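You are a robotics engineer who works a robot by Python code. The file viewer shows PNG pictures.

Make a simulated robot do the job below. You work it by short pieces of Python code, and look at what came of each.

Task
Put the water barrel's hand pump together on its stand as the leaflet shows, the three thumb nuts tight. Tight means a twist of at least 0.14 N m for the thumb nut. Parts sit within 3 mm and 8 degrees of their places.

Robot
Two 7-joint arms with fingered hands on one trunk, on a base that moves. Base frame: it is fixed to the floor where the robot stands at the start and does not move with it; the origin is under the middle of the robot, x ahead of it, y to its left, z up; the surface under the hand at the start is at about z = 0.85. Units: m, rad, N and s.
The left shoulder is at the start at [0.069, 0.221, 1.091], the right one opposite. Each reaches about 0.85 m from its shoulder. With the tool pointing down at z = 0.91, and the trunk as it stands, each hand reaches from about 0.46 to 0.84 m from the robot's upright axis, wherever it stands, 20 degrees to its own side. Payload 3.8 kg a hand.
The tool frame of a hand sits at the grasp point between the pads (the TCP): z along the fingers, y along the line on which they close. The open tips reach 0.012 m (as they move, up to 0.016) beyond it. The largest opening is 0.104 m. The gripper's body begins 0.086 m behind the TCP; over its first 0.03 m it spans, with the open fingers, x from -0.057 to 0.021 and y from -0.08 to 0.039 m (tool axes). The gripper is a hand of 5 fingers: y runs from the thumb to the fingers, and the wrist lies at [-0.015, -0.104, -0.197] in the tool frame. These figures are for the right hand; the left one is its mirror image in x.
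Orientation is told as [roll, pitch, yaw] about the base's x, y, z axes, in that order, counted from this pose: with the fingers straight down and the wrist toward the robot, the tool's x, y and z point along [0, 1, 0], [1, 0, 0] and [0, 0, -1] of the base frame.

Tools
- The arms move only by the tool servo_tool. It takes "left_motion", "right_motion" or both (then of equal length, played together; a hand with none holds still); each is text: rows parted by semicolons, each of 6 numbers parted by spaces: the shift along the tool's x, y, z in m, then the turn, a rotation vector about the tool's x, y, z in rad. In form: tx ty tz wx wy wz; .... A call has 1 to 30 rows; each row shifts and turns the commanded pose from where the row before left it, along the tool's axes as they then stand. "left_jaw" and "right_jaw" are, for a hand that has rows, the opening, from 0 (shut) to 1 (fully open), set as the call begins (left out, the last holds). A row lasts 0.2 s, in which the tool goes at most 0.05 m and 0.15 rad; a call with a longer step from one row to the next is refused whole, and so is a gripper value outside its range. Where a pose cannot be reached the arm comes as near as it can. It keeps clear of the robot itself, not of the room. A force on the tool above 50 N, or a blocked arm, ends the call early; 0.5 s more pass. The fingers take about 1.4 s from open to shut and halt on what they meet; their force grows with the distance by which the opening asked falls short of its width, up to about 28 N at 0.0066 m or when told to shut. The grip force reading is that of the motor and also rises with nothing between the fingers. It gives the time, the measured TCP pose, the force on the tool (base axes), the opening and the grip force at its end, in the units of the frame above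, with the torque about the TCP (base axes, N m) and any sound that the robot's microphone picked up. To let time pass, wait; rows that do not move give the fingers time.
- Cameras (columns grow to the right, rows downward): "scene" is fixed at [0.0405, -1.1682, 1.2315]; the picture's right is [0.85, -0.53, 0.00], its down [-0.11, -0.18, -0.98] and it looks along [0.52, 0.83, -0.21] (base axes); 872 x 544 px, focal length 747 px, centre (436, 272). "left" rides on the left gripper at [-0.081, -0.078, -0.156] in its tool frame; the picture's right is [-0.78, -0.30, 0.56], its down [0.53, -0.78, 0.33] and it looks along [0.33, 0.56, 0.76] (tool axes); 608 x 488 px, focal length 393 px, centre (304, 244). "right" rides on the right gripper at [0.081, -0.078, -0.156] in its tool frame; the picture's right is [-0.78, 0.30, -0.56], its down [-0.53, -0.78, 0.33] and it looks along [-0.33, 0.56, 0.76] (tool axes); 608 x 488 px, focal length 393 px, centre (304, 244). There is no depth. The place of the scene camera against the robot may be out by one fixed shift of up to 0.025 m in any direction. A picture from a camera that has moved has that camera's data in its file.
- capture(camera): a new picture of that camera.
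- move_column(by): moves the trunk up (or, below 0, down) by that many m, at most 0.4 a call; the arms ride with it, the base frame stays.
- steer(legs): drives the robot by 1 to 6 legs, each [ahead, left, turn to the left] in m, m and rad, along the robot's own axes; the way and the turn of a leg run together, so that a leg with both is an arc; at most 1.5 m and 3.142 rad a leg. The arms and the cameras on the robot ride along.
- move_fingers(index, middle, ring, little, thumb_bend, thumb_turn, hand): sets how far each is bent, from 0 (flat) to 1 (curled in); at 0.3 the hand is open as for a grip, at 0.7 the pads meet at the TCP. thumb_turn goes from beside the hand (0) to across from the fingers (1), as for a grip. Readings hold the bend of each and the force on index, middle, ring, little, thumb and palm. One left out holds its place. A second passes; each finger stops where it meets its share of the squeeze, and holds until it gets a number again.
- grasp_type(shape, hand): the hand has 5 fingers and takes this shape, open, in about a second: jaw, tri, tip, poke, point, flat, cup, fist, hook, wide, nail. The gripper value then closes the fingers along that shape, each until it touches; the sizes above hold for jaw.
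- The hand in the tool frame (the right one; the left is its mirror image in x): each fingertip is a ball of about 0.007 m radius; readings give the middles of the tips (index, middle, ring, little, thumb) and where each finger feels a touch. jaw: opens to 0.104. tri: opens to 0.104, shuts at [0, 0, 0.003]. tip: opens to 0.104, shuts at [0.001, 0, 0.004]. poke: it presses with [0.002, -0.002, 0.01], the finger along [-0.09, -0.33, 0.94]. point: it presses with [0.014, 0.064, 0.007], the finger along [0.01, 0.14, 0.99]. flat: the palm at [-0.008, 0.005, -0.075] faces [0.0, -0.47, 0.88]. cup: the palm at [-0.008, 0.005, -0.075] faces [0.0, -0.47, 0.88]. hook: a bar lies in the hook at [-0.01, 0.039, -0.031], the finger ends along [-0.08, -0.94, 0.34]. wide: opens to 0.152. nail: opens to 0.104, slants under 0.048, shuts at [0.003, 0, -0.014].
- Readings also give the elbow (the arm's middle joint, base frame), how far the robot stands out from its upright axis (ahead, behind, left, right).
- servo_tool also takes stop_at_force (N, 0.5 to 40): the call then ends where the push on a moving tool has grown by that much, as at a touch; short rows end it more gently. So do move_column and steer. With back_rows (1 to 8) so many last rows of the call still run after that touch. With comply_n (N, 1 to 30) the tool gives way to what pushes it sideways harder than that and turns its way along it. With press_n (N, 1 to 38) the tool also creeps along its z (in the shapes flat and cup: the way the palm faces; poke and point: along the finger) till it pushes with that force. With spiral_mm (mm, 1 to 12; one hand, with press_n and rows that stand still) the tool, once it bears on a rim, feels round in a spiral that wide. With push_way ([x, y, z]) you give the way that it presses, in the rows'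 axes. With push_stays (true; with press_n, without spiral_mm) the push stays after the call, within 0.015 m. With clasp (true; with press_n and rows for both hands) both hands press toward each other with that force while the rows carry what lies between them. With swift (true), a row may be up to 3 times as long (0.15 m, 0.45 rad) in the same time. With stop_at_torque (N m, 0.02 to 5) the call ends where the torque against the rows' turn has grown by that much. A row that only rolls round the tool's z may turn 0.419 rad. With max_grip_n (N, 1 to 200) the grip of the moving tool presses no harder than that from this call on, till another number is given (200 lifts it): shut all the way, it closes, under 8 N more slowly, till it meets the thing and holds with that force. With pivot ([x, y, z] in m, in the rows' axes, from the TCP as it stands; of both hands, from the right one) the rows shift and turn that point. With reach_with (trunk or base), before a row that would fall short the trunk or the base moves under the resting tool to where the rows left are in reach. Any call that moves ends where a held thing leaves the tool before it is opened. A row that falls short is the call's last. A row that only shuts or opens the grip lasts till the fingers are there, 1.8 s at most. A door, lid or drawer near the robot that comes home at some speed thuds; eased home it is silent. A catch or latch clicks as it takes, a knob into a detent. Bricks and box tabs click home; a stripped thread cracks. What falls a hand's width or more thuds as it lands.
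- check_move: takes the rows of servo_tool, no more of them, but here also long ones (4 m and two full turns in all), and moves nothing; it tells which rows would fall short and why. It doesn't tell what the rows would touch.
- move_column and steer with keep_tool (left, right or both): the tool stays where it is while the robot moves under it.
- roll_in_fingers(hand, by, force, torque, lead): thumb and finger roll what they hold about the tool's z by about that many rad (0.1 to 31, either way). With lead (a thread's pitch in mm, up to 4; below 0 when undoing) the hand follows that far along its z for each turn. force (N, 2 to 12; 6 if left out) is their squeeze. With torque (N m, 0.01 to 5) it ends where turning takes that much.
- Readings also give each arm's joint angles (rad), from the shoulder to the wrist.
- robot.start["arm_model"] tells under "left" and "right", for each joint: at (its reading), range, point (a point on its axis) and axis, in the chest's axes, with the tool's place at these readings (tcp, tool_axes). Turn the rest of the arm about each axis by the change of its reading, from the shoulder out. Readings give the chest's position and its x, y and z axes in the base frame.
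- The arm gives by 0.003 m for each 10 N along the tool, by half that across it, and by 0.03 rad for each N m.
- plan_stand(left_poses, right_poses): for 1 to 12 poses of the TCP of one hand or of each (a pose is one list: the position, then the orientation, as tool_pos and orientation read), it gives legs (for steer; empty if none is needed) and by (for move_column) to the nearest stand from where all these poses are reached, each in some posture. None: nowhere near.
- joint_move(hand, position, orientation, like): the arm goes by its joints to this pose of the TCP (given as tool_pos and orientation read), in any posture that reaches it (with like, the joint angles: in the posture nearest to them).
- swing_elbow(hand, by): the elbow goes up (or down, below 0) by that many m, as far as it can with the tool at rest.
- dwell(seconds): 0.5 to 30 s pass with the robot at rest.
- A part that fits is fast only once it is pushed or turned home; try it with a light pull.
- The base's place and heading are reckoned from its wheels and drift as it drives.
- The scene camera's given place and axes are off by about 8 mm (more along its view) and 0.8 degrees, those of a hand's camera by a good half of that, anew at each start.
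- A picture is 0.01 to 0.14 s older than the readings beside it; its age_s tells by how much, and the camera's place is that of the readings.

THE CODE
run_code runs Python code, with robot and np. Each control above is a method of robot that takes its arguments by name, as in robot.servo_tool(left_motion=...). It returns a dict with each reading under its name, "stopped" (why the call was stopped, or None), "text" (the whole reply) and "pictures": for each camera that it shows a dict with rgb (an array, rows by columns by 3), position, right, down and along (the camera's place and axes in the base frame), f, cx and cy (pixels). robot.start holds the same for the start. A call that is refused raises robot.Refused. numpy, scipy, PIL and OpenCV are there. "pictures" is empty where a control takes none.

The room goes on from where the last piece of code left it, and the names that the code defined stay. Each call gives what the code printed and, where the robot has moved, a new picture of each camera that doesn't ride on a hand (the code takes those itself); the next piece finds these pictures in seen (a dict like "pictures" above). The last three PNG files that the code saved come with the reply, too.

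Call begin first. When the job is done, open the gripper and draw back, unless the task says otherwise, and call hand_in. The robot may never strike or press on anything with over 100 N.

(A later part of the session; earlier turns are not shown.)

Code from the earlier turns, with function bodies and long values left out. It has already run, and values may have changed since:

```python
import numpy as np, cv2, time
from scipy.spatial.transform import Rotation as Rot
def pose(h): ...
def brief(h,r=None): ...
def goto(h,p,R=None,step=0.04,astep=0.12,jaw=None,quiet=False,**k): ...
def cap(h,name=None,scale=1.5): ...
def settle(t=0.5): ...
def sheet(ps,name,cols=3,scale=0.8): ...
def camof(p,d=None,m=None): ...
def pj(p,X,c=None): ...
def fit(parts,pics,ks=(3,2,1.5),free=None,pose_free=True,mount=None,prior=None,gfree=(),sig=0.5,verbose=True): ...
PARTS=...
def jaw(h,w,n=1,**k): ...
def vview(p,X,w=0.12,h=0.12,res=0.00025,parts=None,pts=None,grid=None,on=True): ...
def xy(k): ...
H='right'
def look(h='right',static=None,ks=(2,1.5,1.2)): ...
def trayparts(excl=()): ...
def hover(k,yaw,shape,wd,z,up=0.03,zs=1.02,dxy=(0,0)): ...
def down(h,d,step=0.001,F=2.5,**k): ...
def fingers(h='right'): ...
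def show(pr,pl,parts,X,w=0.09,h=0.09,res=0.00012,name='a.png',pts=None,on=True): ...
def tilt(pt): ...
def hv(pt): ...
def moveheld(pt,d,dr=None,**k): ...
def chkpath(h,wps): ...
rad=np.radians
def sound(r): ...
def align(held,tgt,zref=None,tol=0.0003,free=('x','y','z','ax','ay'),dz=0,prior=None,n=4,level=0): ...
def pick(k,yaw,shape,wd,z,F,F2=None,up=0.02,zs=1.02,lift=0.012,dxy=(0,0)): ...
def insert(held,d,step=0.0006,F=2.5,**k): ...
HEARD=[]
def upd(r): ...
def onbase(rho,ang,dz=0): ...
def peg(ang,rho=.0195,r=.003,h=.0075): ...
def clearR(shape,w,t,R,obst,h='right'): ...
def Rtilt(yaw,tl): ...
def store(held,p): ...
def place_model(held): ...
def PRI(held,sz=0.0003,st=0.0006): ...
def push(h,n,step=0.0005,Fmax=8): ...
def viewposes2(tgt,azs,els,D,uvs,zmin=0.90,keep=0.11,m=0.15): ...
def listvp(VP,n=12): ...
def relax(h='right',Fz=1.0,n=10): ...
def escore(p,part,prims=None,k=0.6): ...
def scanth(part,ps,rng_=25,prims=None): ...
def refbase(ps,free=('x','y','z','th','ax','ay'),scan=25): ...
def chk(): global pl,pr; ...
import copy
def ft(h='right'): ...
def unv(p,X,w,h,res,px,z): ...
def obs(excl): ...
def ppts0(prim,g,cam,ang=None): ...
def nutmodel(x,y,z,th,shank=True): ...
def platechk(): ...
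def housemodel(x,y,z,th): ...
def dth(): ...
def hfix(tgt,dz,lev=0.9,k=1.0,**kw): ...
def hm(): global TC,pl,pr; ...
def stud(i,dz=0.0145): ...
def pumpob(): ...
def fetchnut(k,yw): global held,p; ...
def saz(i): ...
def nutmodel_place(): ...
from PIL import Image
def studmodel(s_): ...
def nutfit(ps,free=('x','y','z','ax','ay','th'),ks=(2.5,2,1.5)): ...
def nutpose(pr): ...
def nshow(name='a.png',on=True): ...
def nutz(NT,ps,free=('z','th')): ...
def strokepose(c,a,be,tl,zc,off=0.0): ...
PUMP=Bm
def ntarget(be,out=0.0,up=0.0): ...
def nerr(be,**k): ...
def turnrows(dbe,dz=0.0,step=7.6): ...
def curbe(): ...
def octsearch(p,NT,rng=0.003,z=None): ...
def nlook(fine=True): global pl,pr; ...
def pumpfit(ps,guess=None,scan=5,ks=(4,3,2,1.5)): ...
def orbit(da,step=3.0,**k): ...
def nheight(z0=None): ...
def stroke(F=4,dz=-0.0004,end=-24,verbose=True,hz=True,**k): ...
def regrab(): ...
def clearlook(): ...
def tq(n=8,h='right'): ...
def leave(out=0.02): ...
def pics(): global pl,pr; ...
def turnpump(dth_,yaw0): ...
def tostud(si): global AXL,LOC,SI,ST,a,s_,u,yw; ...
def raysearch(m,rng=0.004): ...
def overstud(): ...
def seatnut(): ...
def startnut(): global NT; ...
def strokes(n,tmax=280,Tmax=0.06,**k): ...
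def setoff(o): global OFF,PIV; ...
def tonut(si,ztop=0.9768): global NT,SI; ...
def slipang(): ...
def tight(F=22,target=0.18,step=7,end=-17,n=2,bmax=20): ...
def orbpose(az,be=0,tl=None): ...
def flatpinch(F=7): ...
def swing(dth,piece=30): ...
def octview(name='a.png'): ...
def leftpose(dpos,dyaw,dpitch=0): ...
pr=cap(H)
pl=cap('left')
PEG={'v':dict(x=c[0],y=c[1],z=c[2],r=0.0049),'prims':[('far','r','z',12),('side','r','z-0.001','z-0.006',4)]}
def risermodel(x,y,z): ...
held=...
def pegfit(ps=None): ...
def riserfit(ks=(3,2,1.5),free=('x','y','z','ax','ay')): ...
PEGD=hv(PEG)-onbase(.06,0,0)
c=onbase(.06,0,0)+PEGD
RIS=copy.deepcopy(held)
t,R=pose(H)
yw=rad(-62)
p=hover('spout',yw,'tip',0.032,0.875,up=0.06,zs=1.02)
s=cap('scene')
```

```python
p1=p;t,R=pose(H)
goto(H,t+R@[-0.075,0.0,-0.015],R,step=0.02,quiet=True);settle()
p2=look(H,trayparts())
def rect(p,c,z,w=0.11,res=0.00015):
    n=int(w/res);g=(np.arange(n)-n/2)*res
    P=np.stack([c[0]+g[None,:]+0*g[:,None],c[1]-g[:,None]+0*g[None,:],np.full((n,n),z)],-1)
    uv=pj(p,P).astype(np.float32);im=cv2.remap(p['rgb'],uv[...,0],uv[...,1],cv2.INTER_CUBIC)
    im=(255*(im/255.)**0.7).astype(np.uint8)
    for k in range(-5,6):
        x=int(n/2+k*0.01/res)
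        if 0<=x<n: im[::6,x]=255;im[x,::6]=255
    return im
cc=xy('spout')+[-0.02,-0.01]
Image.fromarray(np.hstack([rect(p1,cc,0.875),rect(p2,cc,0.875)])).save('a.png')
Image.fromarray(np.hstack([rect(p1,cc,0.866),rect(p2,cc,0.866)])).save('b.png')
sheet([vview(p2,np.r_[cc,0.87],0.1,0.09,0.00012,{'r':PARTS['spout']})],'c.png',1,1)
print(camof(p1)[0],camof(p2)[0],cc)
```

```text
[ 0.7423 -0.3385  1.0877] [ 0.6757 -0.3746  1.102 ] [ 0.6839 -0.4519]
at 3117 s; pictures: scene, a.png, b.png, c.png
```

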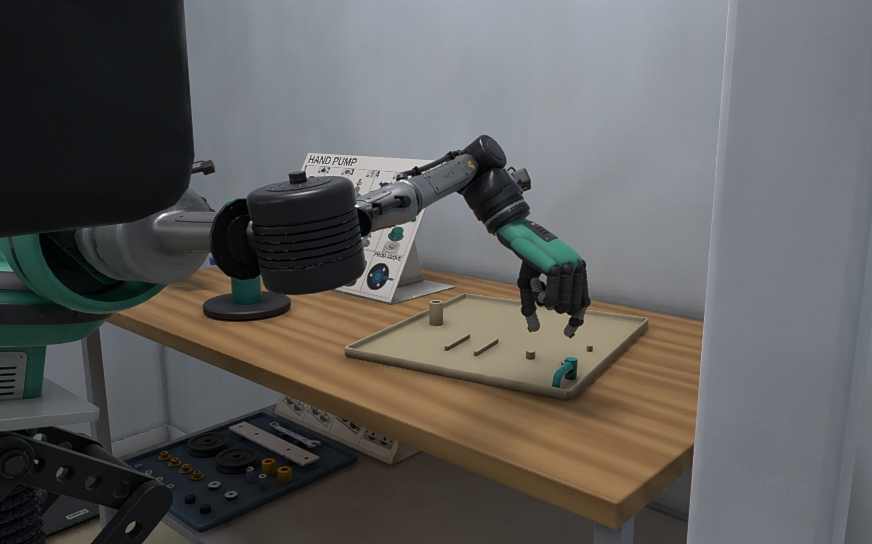

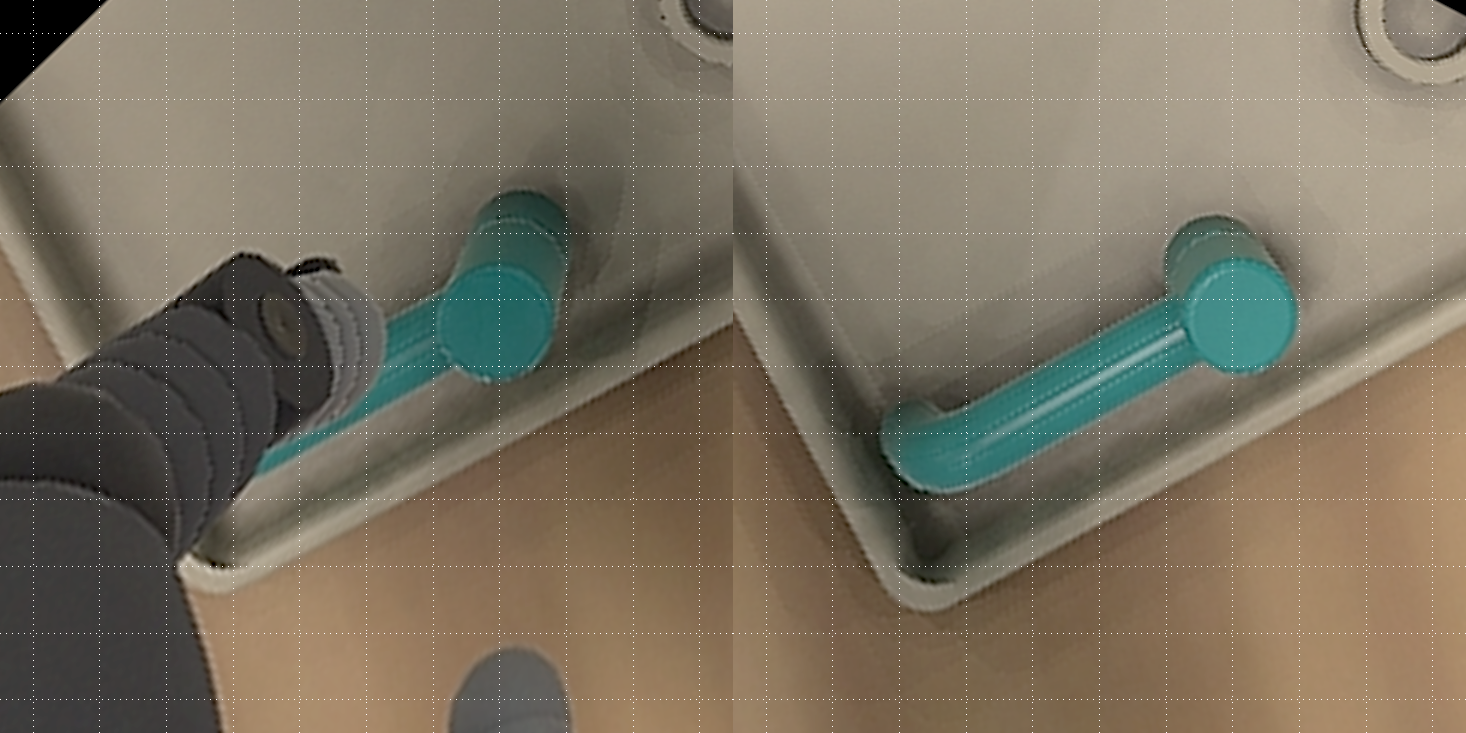

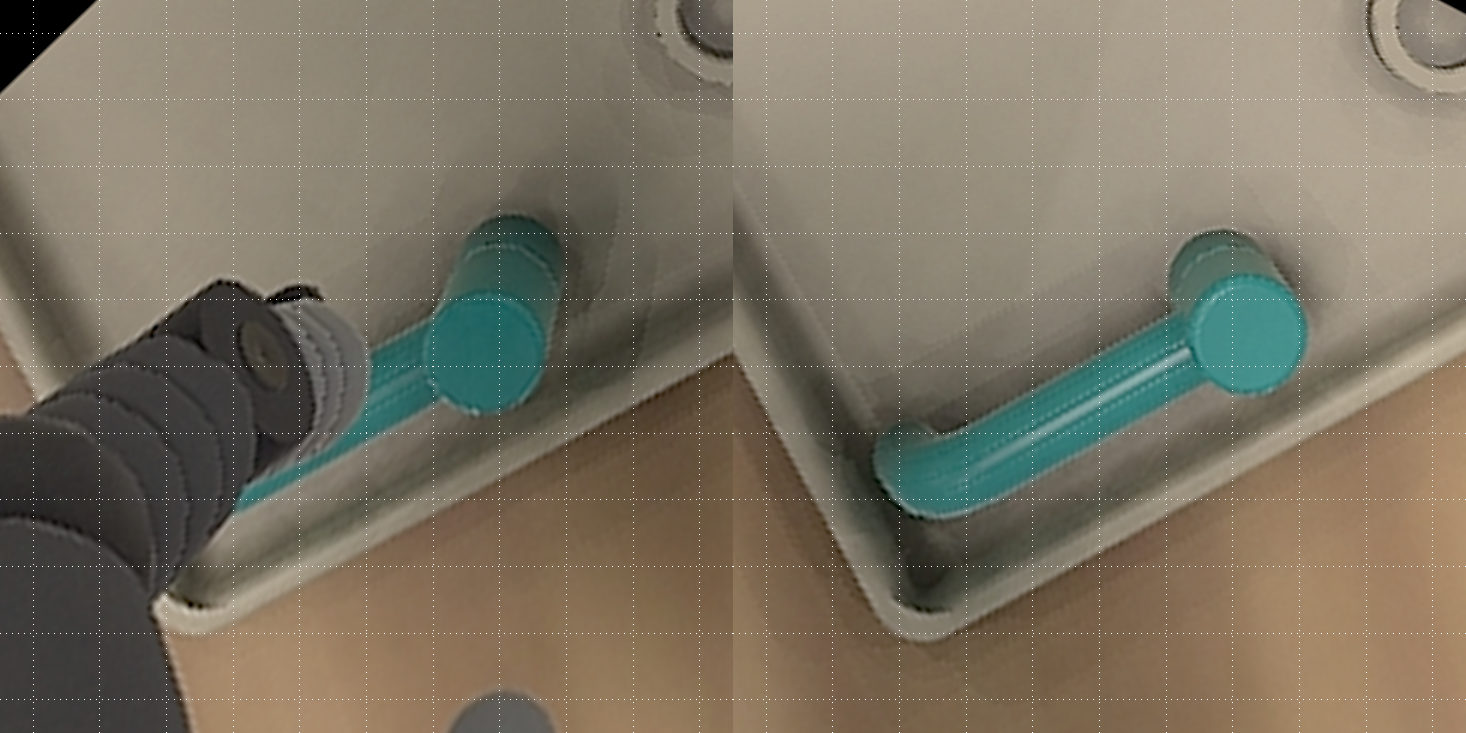

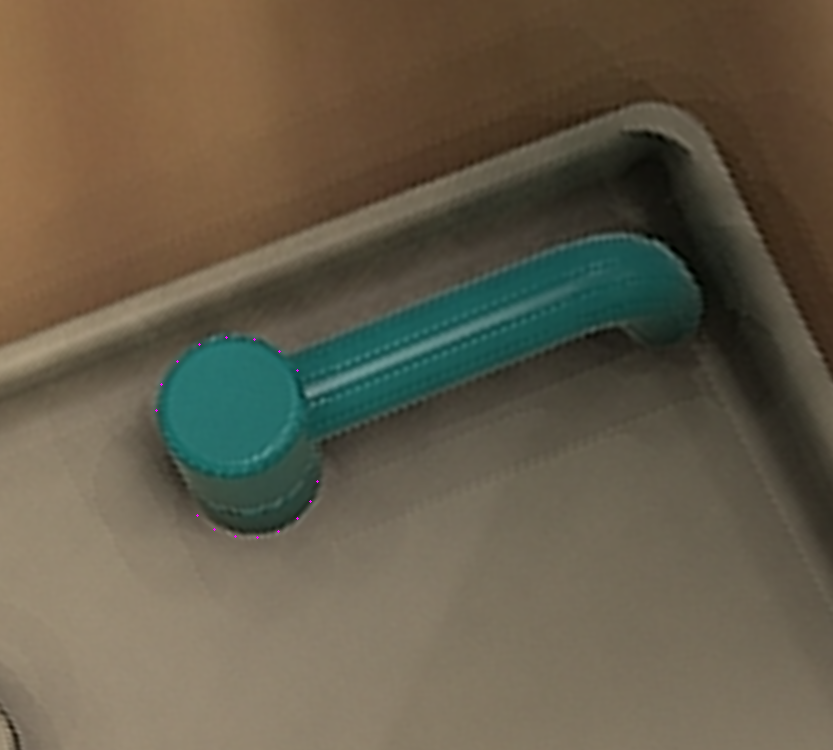

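```python
dxy=0.0013*np.array([np.cos(yw),np.sin(yw)])
ok=pick('spout',yw,'tip',0.028,0.8798,4,F2=7,up=0.02,zs=0.90,lift=0.006,dxy=dxy);print(ok)
def spoutmodel(x,y,z):
    return {'v':dict(x=x,y=y,z=z,ax=0.0,ay=0.0,r=0.0085,L=0.0262),'prims':[('far','r','z',16),('side','r','z-0.003','z-L+0.002',8),('near','r','z-L',16)]}
if ok:
    p=look(H,None);held=spoutmodel(*xy('spout'),0.8817+0.006)
    fit({'h':held},[p],ks=(3,2,1.5),pose_free=False,free=('x','y','ax','ay'),verbose=2);store(held,p);print(held['loc']*1000,np.degrees(tilt(held)));brief(H)
    sheet([vview(p,np.r_[xy('spout'),0.877],0.08,0.08,0.00012,{'r':held}),vview(p,np.r_[xy('spout'),0.877],0.08,0.08,0.00012,{})],'a.png',2,1)
    s=cap('scene');Image.fromarray(s['rgb'][325:405,530:610]).resize((800,800),Image.LANCZOS).save('c.png')
```

```text
hover err mm [-0.72  0.74 -0.65] mrad [-1.1  2.  -6.9] d [-0.  -0.5  0.4 -0.  -0.   0. ]
hover err mm [0.41 0.81 0.18] mrad [-0.3  0.8  3.8] d [-0.4  0.6 -0.2  0.1  0.1  0. ]
hover err mm [0.36 0.82 0.1 ] mrad [-0.4  0.9  3.7] d [-0.4  0.5 -0.2  0.1  0.1  0. ]
right t 3120.8 p [0.7044, -0.4445, 0.8997] o [0.0, -0.001, -1.086] F [-0.7, 0.9, 0.2] T [0.0, -0.01, 0.0] w 0.0256 g 0.0 stop None
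at grasp err [-0.32 -1.08 -1.41]
at grasp err [-0.17 -0.03  0.66]
right t 3126.7 p [0.7037, -0.4422, 0.8794] o [0.0, -0.001, -1.086] F [-0.1, -0.3, 0.7] T [-0.02, -0.01, -0.01] w 0.0115 g 3.5 stop None
   tips [[0.9, 13.5, 4.8], [-7.4, -3.1, -54.5], [0.1, -13.9, 3.0]] ff [4.1, 0.1, 0.1, 0.0, 4.5, 0.0] [('right_touch', [[0.0003, 0.0087, 0.0038], None, None, None, [0.0002, -0.0074, 0.003]])]
right t 3128.3 p [0.7037, -0.4422, 0.8793] o [0.0, -0.001, -1.086] F [-0.5, 0.5, 0.2] T [0.02, 0.0, -0.02] w 0.0115 g 7.1 stop None
   tips [[0.8, 13.5, 4.1], [-8.2, -2.2, -59.1], [0.1, -13.9, 3.0]] ff [7.0, 0.0, 0.0, 0.0, 7.7, 0.0] [('right_touch', [[0.0003, 0.008, 0.0041], None, None, None, [-0.0001, -0.0098, 0.0028]])]
   tips [[0.8, 13.5, 4.1], [-8.2, -2.2, -59.1], [0.1, -13.9, 3.0]] ff [7.1, 0.0, 0.0, 0.1, 7.5, 0.0] [('right_touch', [[0.0007, 0.0076, 0.0041], None, None, None, [-0.0004, -0.0098, 0.0031]])]
True
h        x=704.4(0.2) y=-445.2(0.2) z=887.7 ax=5.0(1.0) ay=0.2(0.6) r=8.5 L=26.2 | n 22 med 0.16
[-0.506   0.8552 -2.3377] [5.7819 0.216  0.    ]
right t 3129.9 p [0.7036, -0.4441, 0.8854] o [0.0, -0.001, -1.086] F [1.2, -0.1, -0.8] T [0.02, 0.0, -0.02] w 0.0119 g 7.5 stop None
at 3130 s; pictures: scene, a.png, c.png
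```

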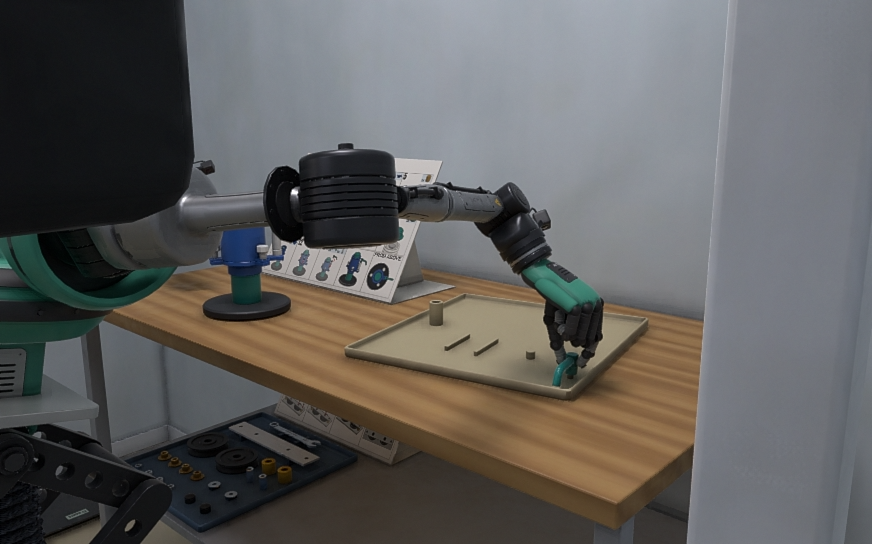

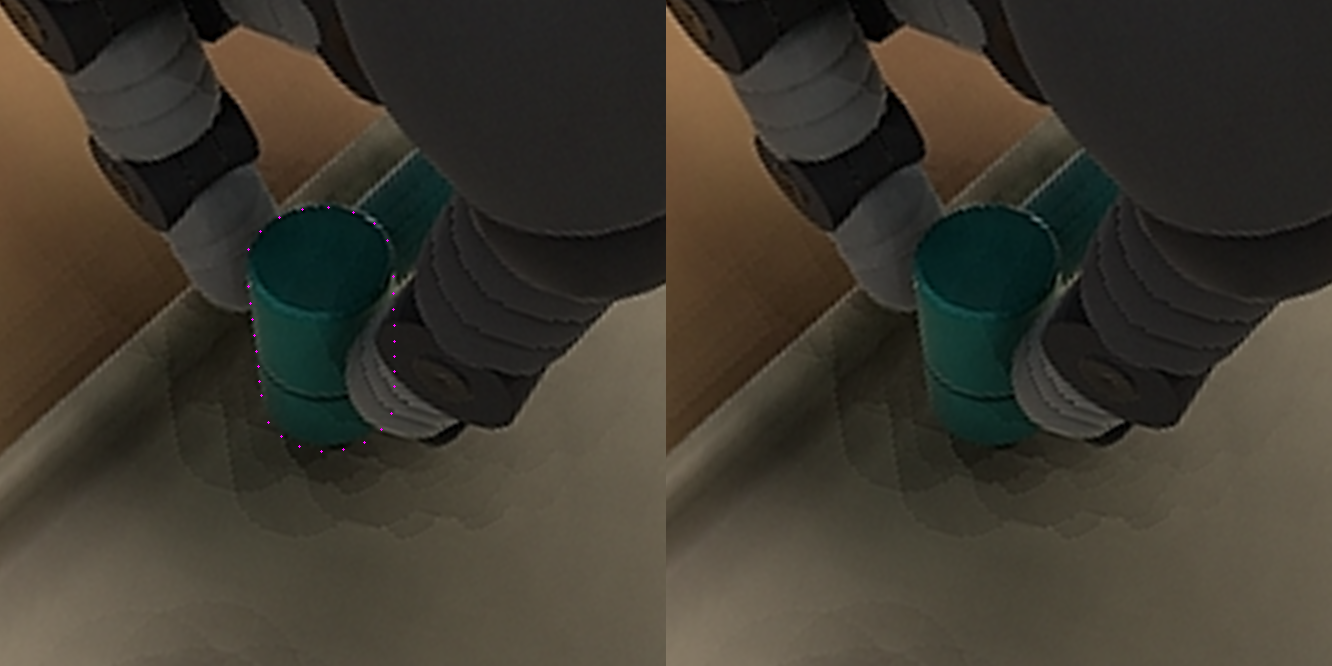

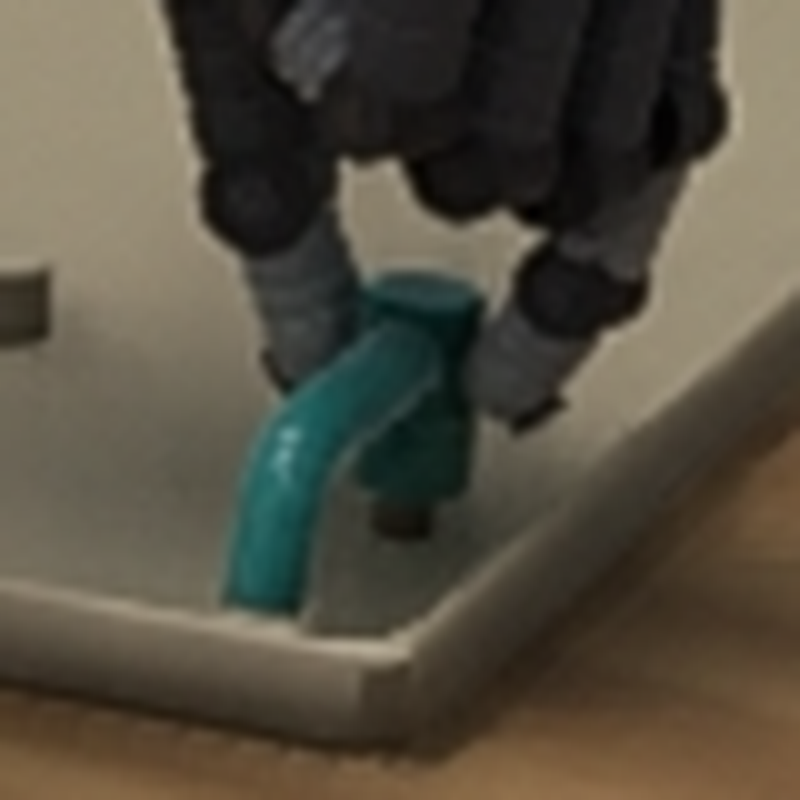

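```python
r=down(H,-0.016,0.002,None);settle();brief(H);fingers()
t,R=pose(H);goto(H,[*t[:2],1.0],R,step=0.012,quiet=True)
goto(H,[0.62,-0.15,1.08],[0,0,0.5],step=0.025,astep=0.08,quiet=True)
ao=PUMP['v']['th']/.05;uo=np.array([np.cos(ao),np.sin(ao)]);yw=ao+rad(90)
goto(H,[0.56,0.05,1.09],[0,0,yw],step=0.02,astep=0.08,quiet=True)
goto(H,[*(hv(RIS)[:2]+0.014*uo),1.09],[0,0,yw],step=0.02,quiet=True)
r=goto(H,[*(hv(RIS)[:2]+0.014*uo),1.056],[0,0,yw],step=0.006,quiet=True,stop_at_force=2.5);settle();brief(H);fingers()
place_model(held);pumpfit(pics(),scan=3)
show(pr,pl,{'h':held,'s':RIS},np.r_[hv(RIS)[:2]+0.02*uo,1.03],w=0.1,h=0.1,res=0.00014,name='a.png')
```

```text
right t 3132.3 p [0.7032, -0.4431, 0.9005] o [0.0, -0.001, -1.086] F [0.8, 0.1, -0.6] T [-0.01, 0.0, -0.04] w 0.012 g 7.4 stop None
   tips [[0.8, 13.5, 4.1], [-8.2, -2.2, -59.1], [0.1, -13.9, 3.0]] ff [7.2, 0.1, 0.1, 0.1, 7.4, 0.0] [('right_touch', [[0.0, 0.0084, 0.0037], None, None, None, [-0.0009, -0.0089, 0.0035]])]
right t 3145.6 p [0.5164, 0.1468, 1.0576] o [0.007, 0.001, 1.447] F [-0.4, 0.8, 0.6] T [-0.02, 0.01, -0.03] w 0.0113 g 6.8 stop None
   tips [[-0.3, 13.6, 4.1], [-8.2, -2.2, -59.1], [0.0, -13.9, 2.6]] ff [6.9, 0.1, 0.0, 0.0, 7.0, 0.0] [('right_touch', [[-0.0003, 0.0084, 0.0036], None, None, None, [0.0007, -0.0074, 0.0031]])]
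   base off [-0.56  0.56] housing off [-1.18 -0.68] th -7.71
at 3146 s; pictures: scene, a.png
```

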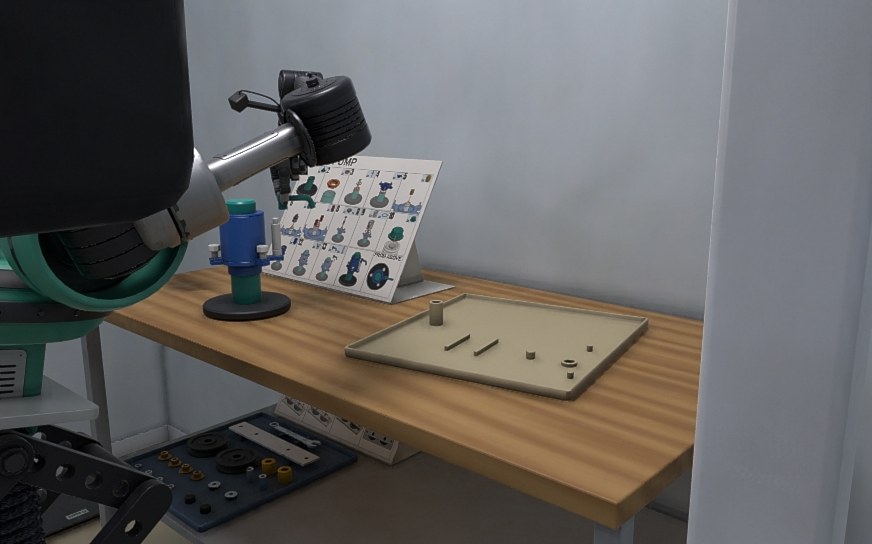

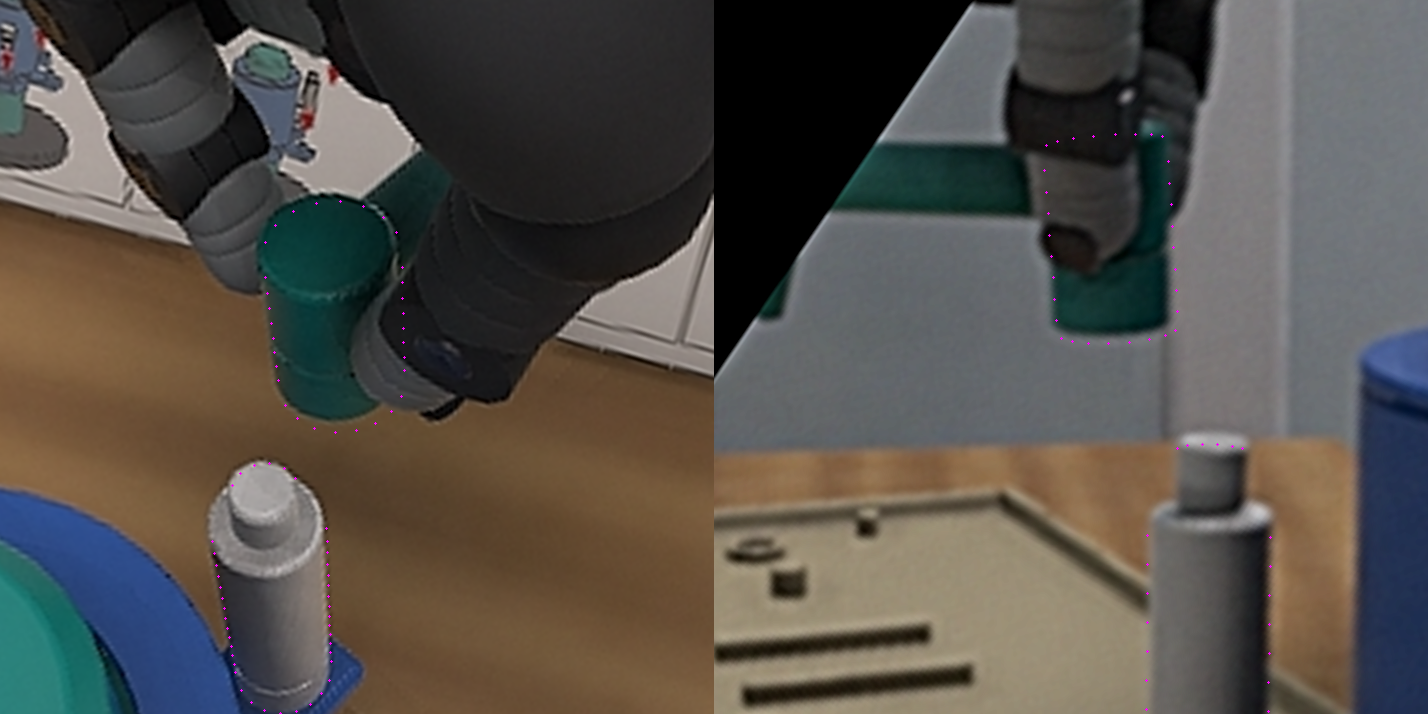

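```python
def risfit():
    fit({'s':RIS},[pr,pl],ks=(2.5,2,1.5),pose_free=False,free=('x','y','z','ax','ay'),verbose=2,prior={('s','z'):(1.0180,0.0004),('s','ax'):(0,0.001),('s','ay'):(0,0.001)})
def spfit(ks=(3,2,1.5),free=('x','y','z','ax','ay')):
    pri={('h',n):(held['v'][n],0.002) for n in('ax','ay') if n in free}
    fit({'h':held},[pr,pl],ks=ks,pose_free=False,free=free,verbose=2,prior=pri);store(held,pr)
    held['bot']=hv(held)+Rot.from_rotvec(tilt(held)).apply([0,0,-held['v']['L']]);held['off']=held['bot'][:2]-hv(RIS)[:2]
    print('   in hand',(held['loc']*1000).round(1),'tilt',np.degrees(tilt(held)[:2]).round(1),'bottom-nipple',((held['bot']-hv(RIS))*1000).round(2))
risfit();held['v']['z']+=0.0013;held['v'].update(ax=held['v']['ax']*0.6,ay=0,r=0.0083);spfit((4,3,2,1.5))
show(pr,pl,{'h':held,'s':RIS},np.r_[hv(RIS)[:2]+0.012*uo,1.035],w=0.06,h=0.07,res=0.00009,name='a.png')
Image.fromarray(rect(pr,hv(held)[:2]+0.015*uo,hv(held)[2]-0.0065,w=0.08,res=0.0001)).save('b.png')
```

```text
s        x=502.0(0.1) y=150.1(0.1) z=1017.7(0.2) ax=-0.0(0.2) ay=0.0(0.1) r=8.6 r2=4.9 L=68.4 | n 82 med 0.17
h        x=517.3(0.2) y=148.3(0.2) z=1061.1(0.1) ax=-3.3(0.6) ay=2.4(0.5) r=8.3 L=26.2 | n 43 med 0.16
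   in hand [-0.8  1.  -3.6] tilt [-3.8  2.8] bottom-nipple [14.04 -3.52 17.33]
at 3146 s; pictures: a.png, b.png
```

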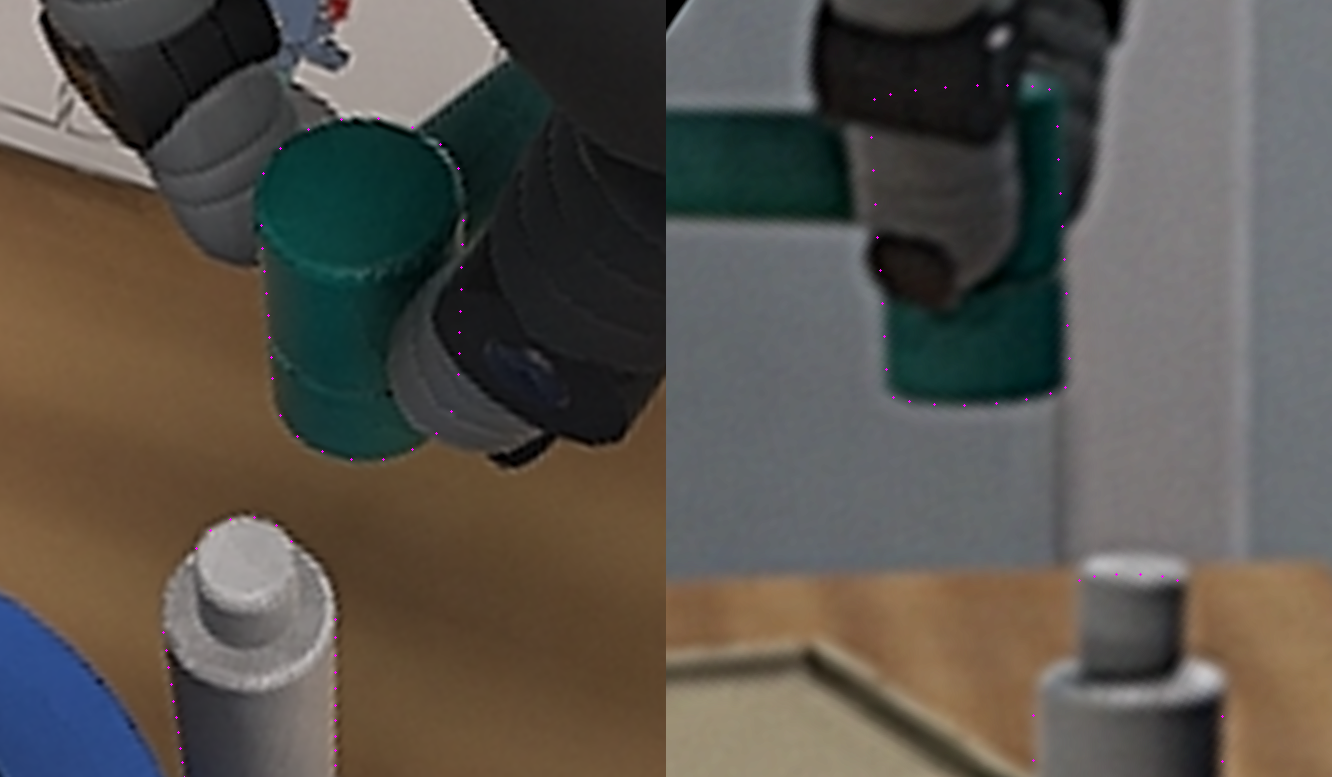

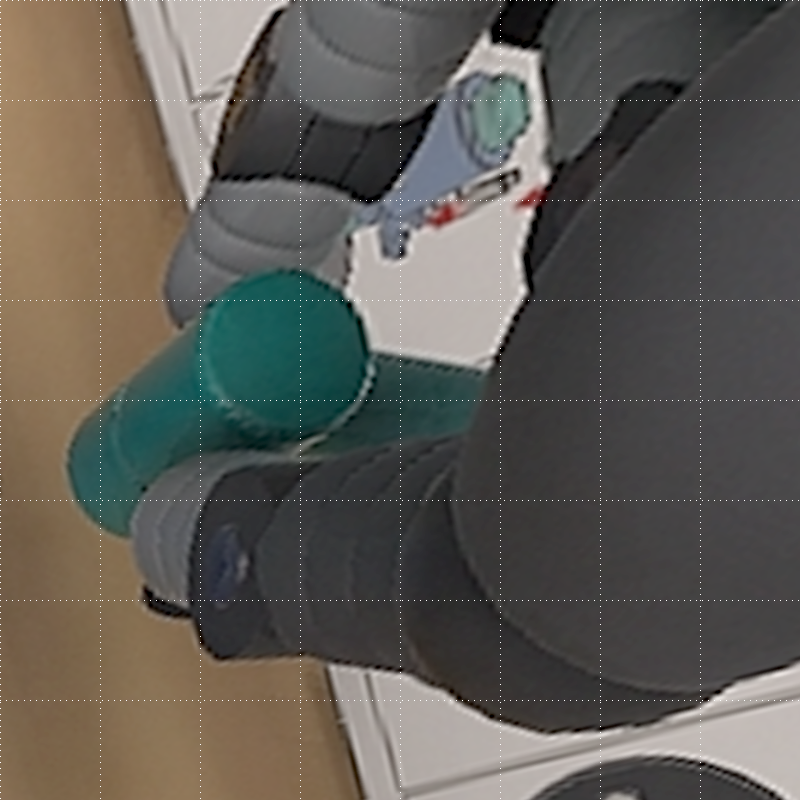

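```python
r=moveheld(held,[0,0,0],np.radians([3.6,-1.8,1.0]),step=0.003)
pumpfit(pics(),scan=0);risfit();spfit()
r=moveheld(held,[*(-held['off']),-(held['bot'][2]-hv(RIS)[2]-0.0055)],step=0.003,stop_at_force=2.5)
for it in range(3):
    pumpfit(pics(),scan=0);spfit(ks=(2.5,2,1.5))
    if np.linalg.norm(held['off'])<0.0005 or it==2: break
    moveheld(held,[*(-held['off']),0])
show(pr,pl,{'h':held,'s':RIS},np.r_[hv(RIS)[:2]+0.003*uo,1.025],w=0.05,h=0.065,res=0.00008,name='a.png')
```

```text
base off [0.16 0.75] housing off [-0.85 -0.27] th -7.87
s        x=501.9(0.1) y=150.2(0.1) z=1018.4(0.2) ax=0.1(0.2) ay=0.0(0.1) r=8.6 r2=4.9 L=68.4 | n 83 med 0.17
h        x=516.6(0.2) y=148.4(0.2) z=1061.0(0.1) ax=-0.3(0.6) ay=0.1(0.5) r=8.3 L=26.2 | n 43 med 0.20
   in hand [-0.4  0.8 -4. ] tilt [-0.4  0.1] bottom-nipple [14.66 -1.93 16.4 ]
   base off [0.26 0.43] housing off [-0.9  -0.58] th -7.84
h        x=502.1(0.2) y=150.1(0.2) z=1050.7(0.1) ax=0.1(0.6) ay=-0.2(0.5) r=8.3 L=26.2 | n 41 med 0.13
   in hand [-0.1  0.4 -4.5] tilt [ 0.1 -0.2] bottom-nipple [ 0.31 -0.06  6.13]
at 3149 s; pictures: scene, a.png
```

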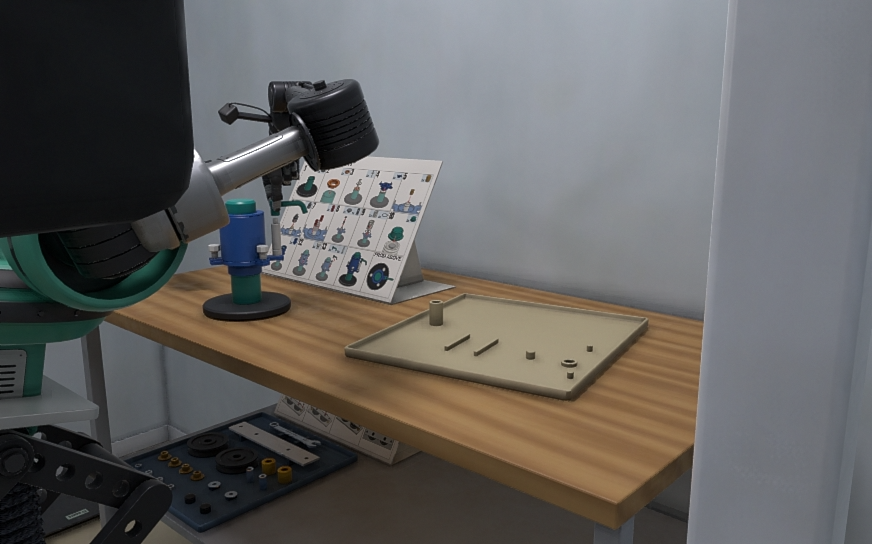

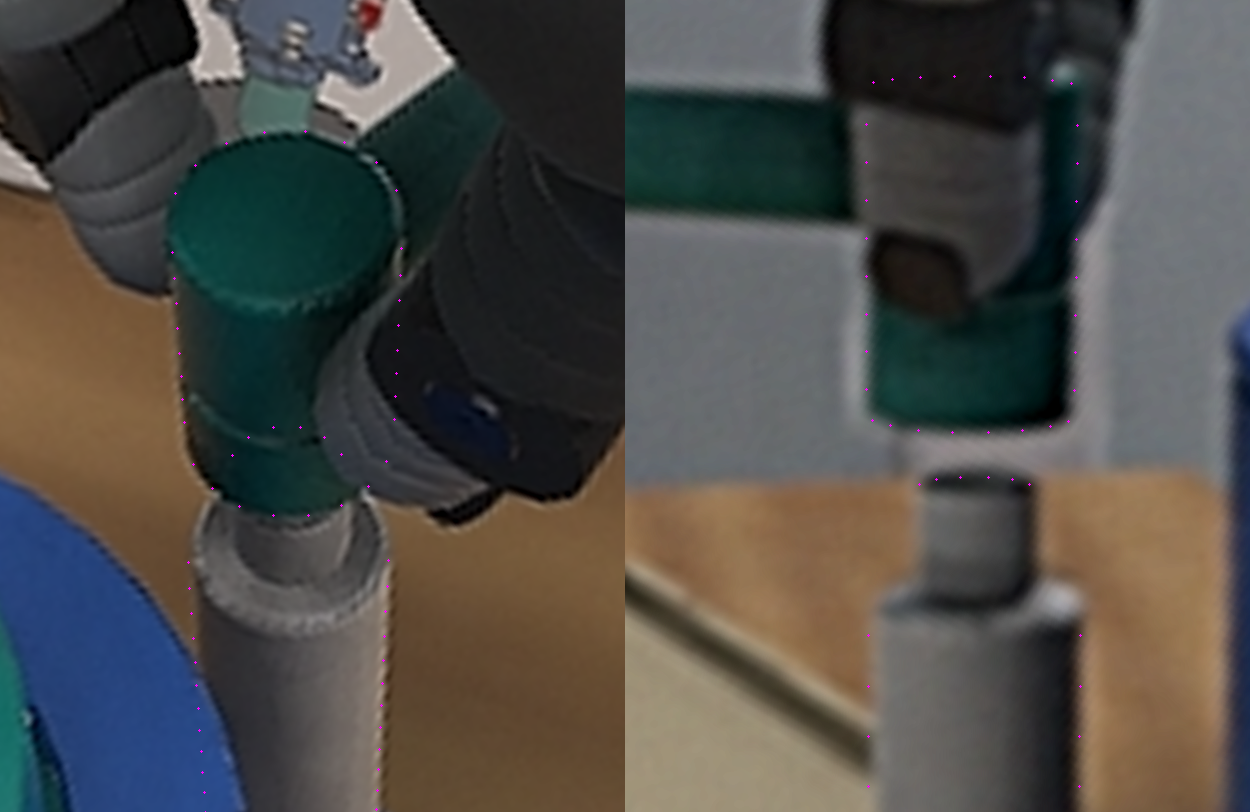

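```python
risfit();spfit(ks=(2,1.5))
moveheld(held,[*(-held['off']),-0.003],step=0.002,stop_at_force=2)
pumpfit(pics(),scan=0);risfit();spfit(ks=(2,1.5))
show(pr,pl,{'h':held,'s':RIS},np.r_[hv(RIS)[:2]+0.003*uo,1.025],w=0.05,h=0.065,res=0.00008,name='b.png')
if np.linalg.norm(held['off'])<0.0009:
    w=insert(held,0.007,0.0006,1.5)
    pumpfit(pics(),scan=0);risfit();spfit(ks=(2,1.5))
    show(pr,pl,{'h':held,'s':RIS},np.r_[hv(RIS)[:2]+0.003*uo,1.02],w=0.05,h=0.065,res=0.00008,name='a.png',on=False)
```

```text
s        x=502.0(0.2) y=149.8(0.2) z=1018.5(0.1) ax=0.0(0.2) ay=0.2(0.2) r=8.6 r2=4.9 L=68.4 | n 69 med 0.17
h        x=502.1(0.2) y=150.0(0.2) z=1050.7(0.1) ax=0.2(0.6) ay=-0.2(0.5) r=8.3 L=26.2 | n 42 med 0.17
   in hand [-0.1  0.4 -4.5] tilt [ 0.2 -0.2] bottom-nipple [0.19 0.31 6.  ]
   base off [-0.06  0.37] housing off [-1.1  -0.54] th -7.80
s        x=502.0(0.2) y=150.0(0.2) z=1018.2(0.2) ax=-0.0(0.2) ay=0.2(0.2) r=8.6 r2=4.9 L=68.4 | n 65 med 0.18
h        x=501.8(0.2) y=149.4(0.2) z=1046.9(0.2) ax=0.0(0.6) ay=-0.3(0.5) r=8.3 L=26.2 | n 41 med 0.26
   in hand [-0.3  0.6 -3.9] tilt [ 0.  -0.3] bottom-nipple [-0.08 -0.58  2.51]
right t 3153.9 p [0.5007, 0.1503, 1.035] o [-0.026, -0.065, 1.463] F [0.2, -1.1, 0.4] T [0.0, -0.01, -0.02] w 0.0117 g 6.4 stop None
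   tips [[1.5, 13.1, 4.0], [-8.2, -2.2, -59.1], [0.0, -13.9, 2.6]] ff [7.1, 0.0, 0.0, 0.0, 7.4, 0.1] [('right_touch', [[-0.0002, 0.0092, 0.004], None, None, None, [0.0, -0.0075, 0.0025]])]
went 7.6 mm [] no touch
   base off [-0.26  0.13] housing off [-1.32 -0.8 ] th -7.70
s        x=502.0(0.2) y=150.2(0.2) z=1018.1(0.2) ax=-0.2(0.2) ay=0.2(0.2) r=8.6 r2=4.9 L=68.4 | n 61 med 0.18
h        x=501.6(0.2) y=149.3(0.2) z=1039.5(0.2) ax=0.7(0.6) ay=0.1(0.6) r=8.3 L=26.2 | n 41 med 0.33
   in hand [-0.6  0.5 -3.7] tilt [0.8 0.1] bottom-nipple [-0.53 -0.47 -4.8 ]
at 3154 s; pictures: scene, b.png, a.png
```

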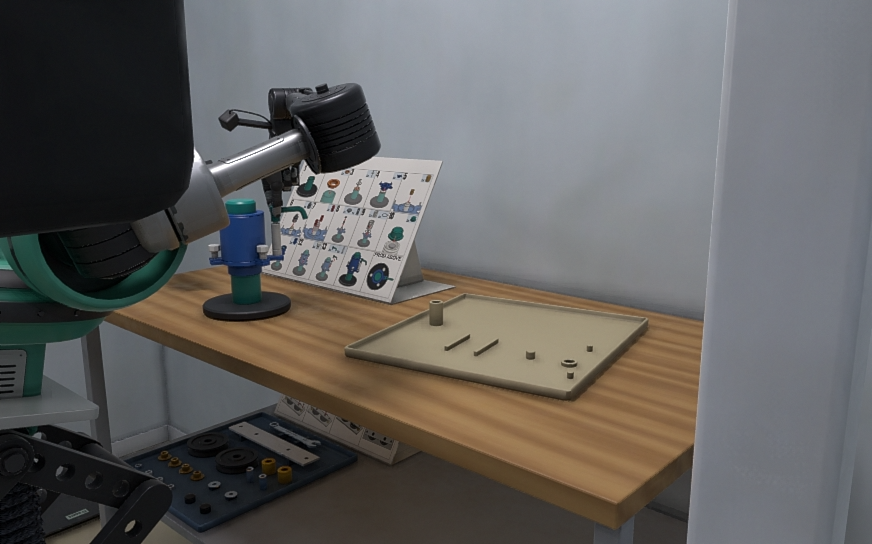

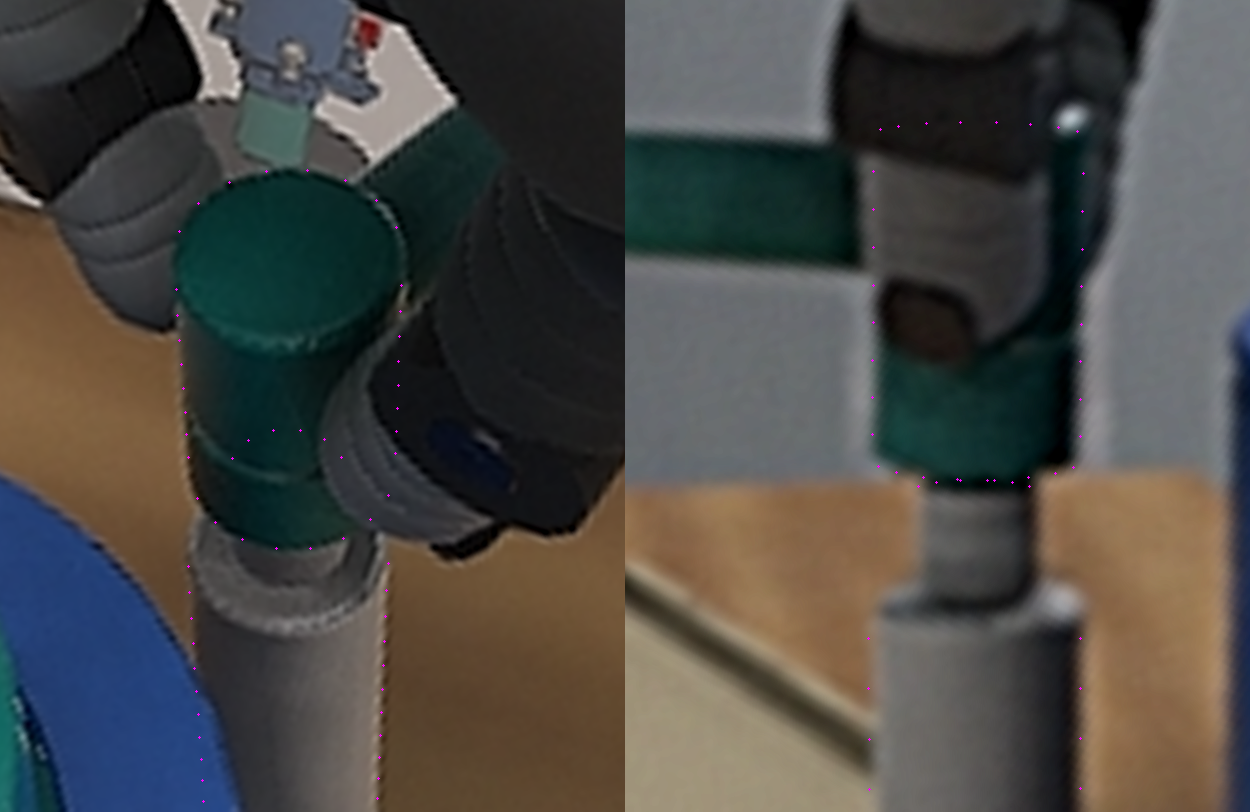

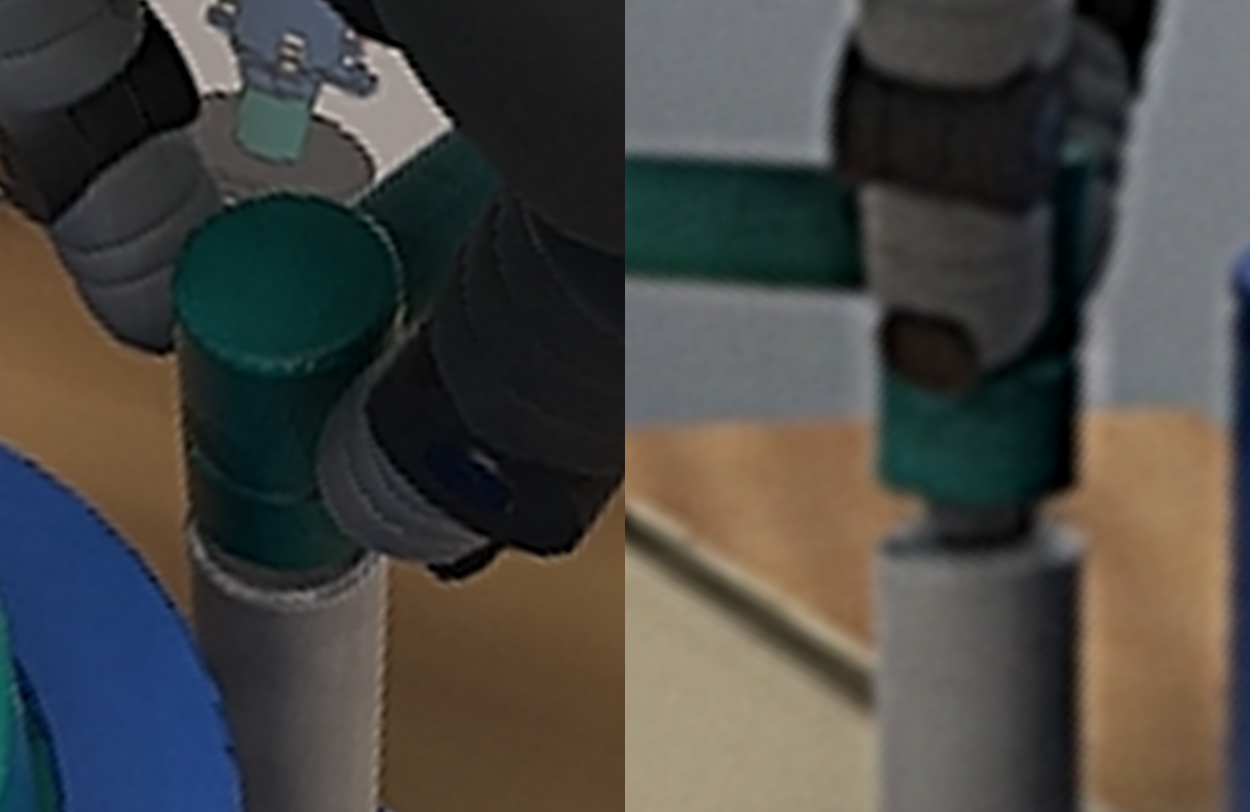

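```python
w=insert(held,0.0042,0.0006,1.5)
push(H,2,0.0005,Fmax=1.2)
pumpfit(pics(),scan=0);risfit();spfit(ks=(2,1.5));print(HEARD[-1:])
show(pr,pl,{'h':held,'s':RIS},np.r_[hv(RIS)[:2]+0.003*uo,1.02],w=0.05,h=0.065,res=0.00008,name='a.png',on=False)
Image.fromarray(rect(pr,hv(held)[:2]+0.015*uo,hv(held)[2]-0.0065,w=0.08,res=0.0001)).save('b.png')
```

```text
right t 3156.0 p [0.5004, 0.1515, 1.0319] o [-0.026, -0.065, 1.463] F [0.5, 0.3, -0.4] T [0.01, -0.01, -0.02] w 0.0117 g 6.9 stop None
   tips [[1.5, 13.1, 4.0], [-8.2, -2.2, -59.1], [0.0, -13.9, 2.6]] ff [7.3, 0.0, 0.1, 0.1, 7.4, 0.0] [('right_touch', [[-0.0002, 0.0084, 0.004], None, None, None, [-0.0005, -0.0082, 0.0042]])]
went 3.1 mm [] no touch
  p [0.5007, 0.1517, 1.0317] F [0.34, -0.01, 0.61] 
  p [0.5009, 0.1512, 1.0316] F [-0.1, -0.18, 1.07] 
   base off [0.09 1.33] housing off [0.42 0.28] th -7.80
s        x=502.0(0.2) y=150.9(0.3) z=1017.9(0.2) ax=0.2(0.3) ay=0.0(0.2) r=8.6 r2=4.9 L=68.4 | n 59 med 0.20
h        x=501.8(0.2) y=150.8(0.2) z=1035.9(0.2) ax=0.4(0.6) ay=0.2(0.6) r=8.3 L=26.2 | n 35 med 0.22
   in hand [-0.3  0.3 -4.4] tilt [0.5 0.3] bottom-nipple [-0.36  0.11 -8.18]
[(644.5, 'heard: snap')]
at 3158 s; pictures: scene, a.png, b.png
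```

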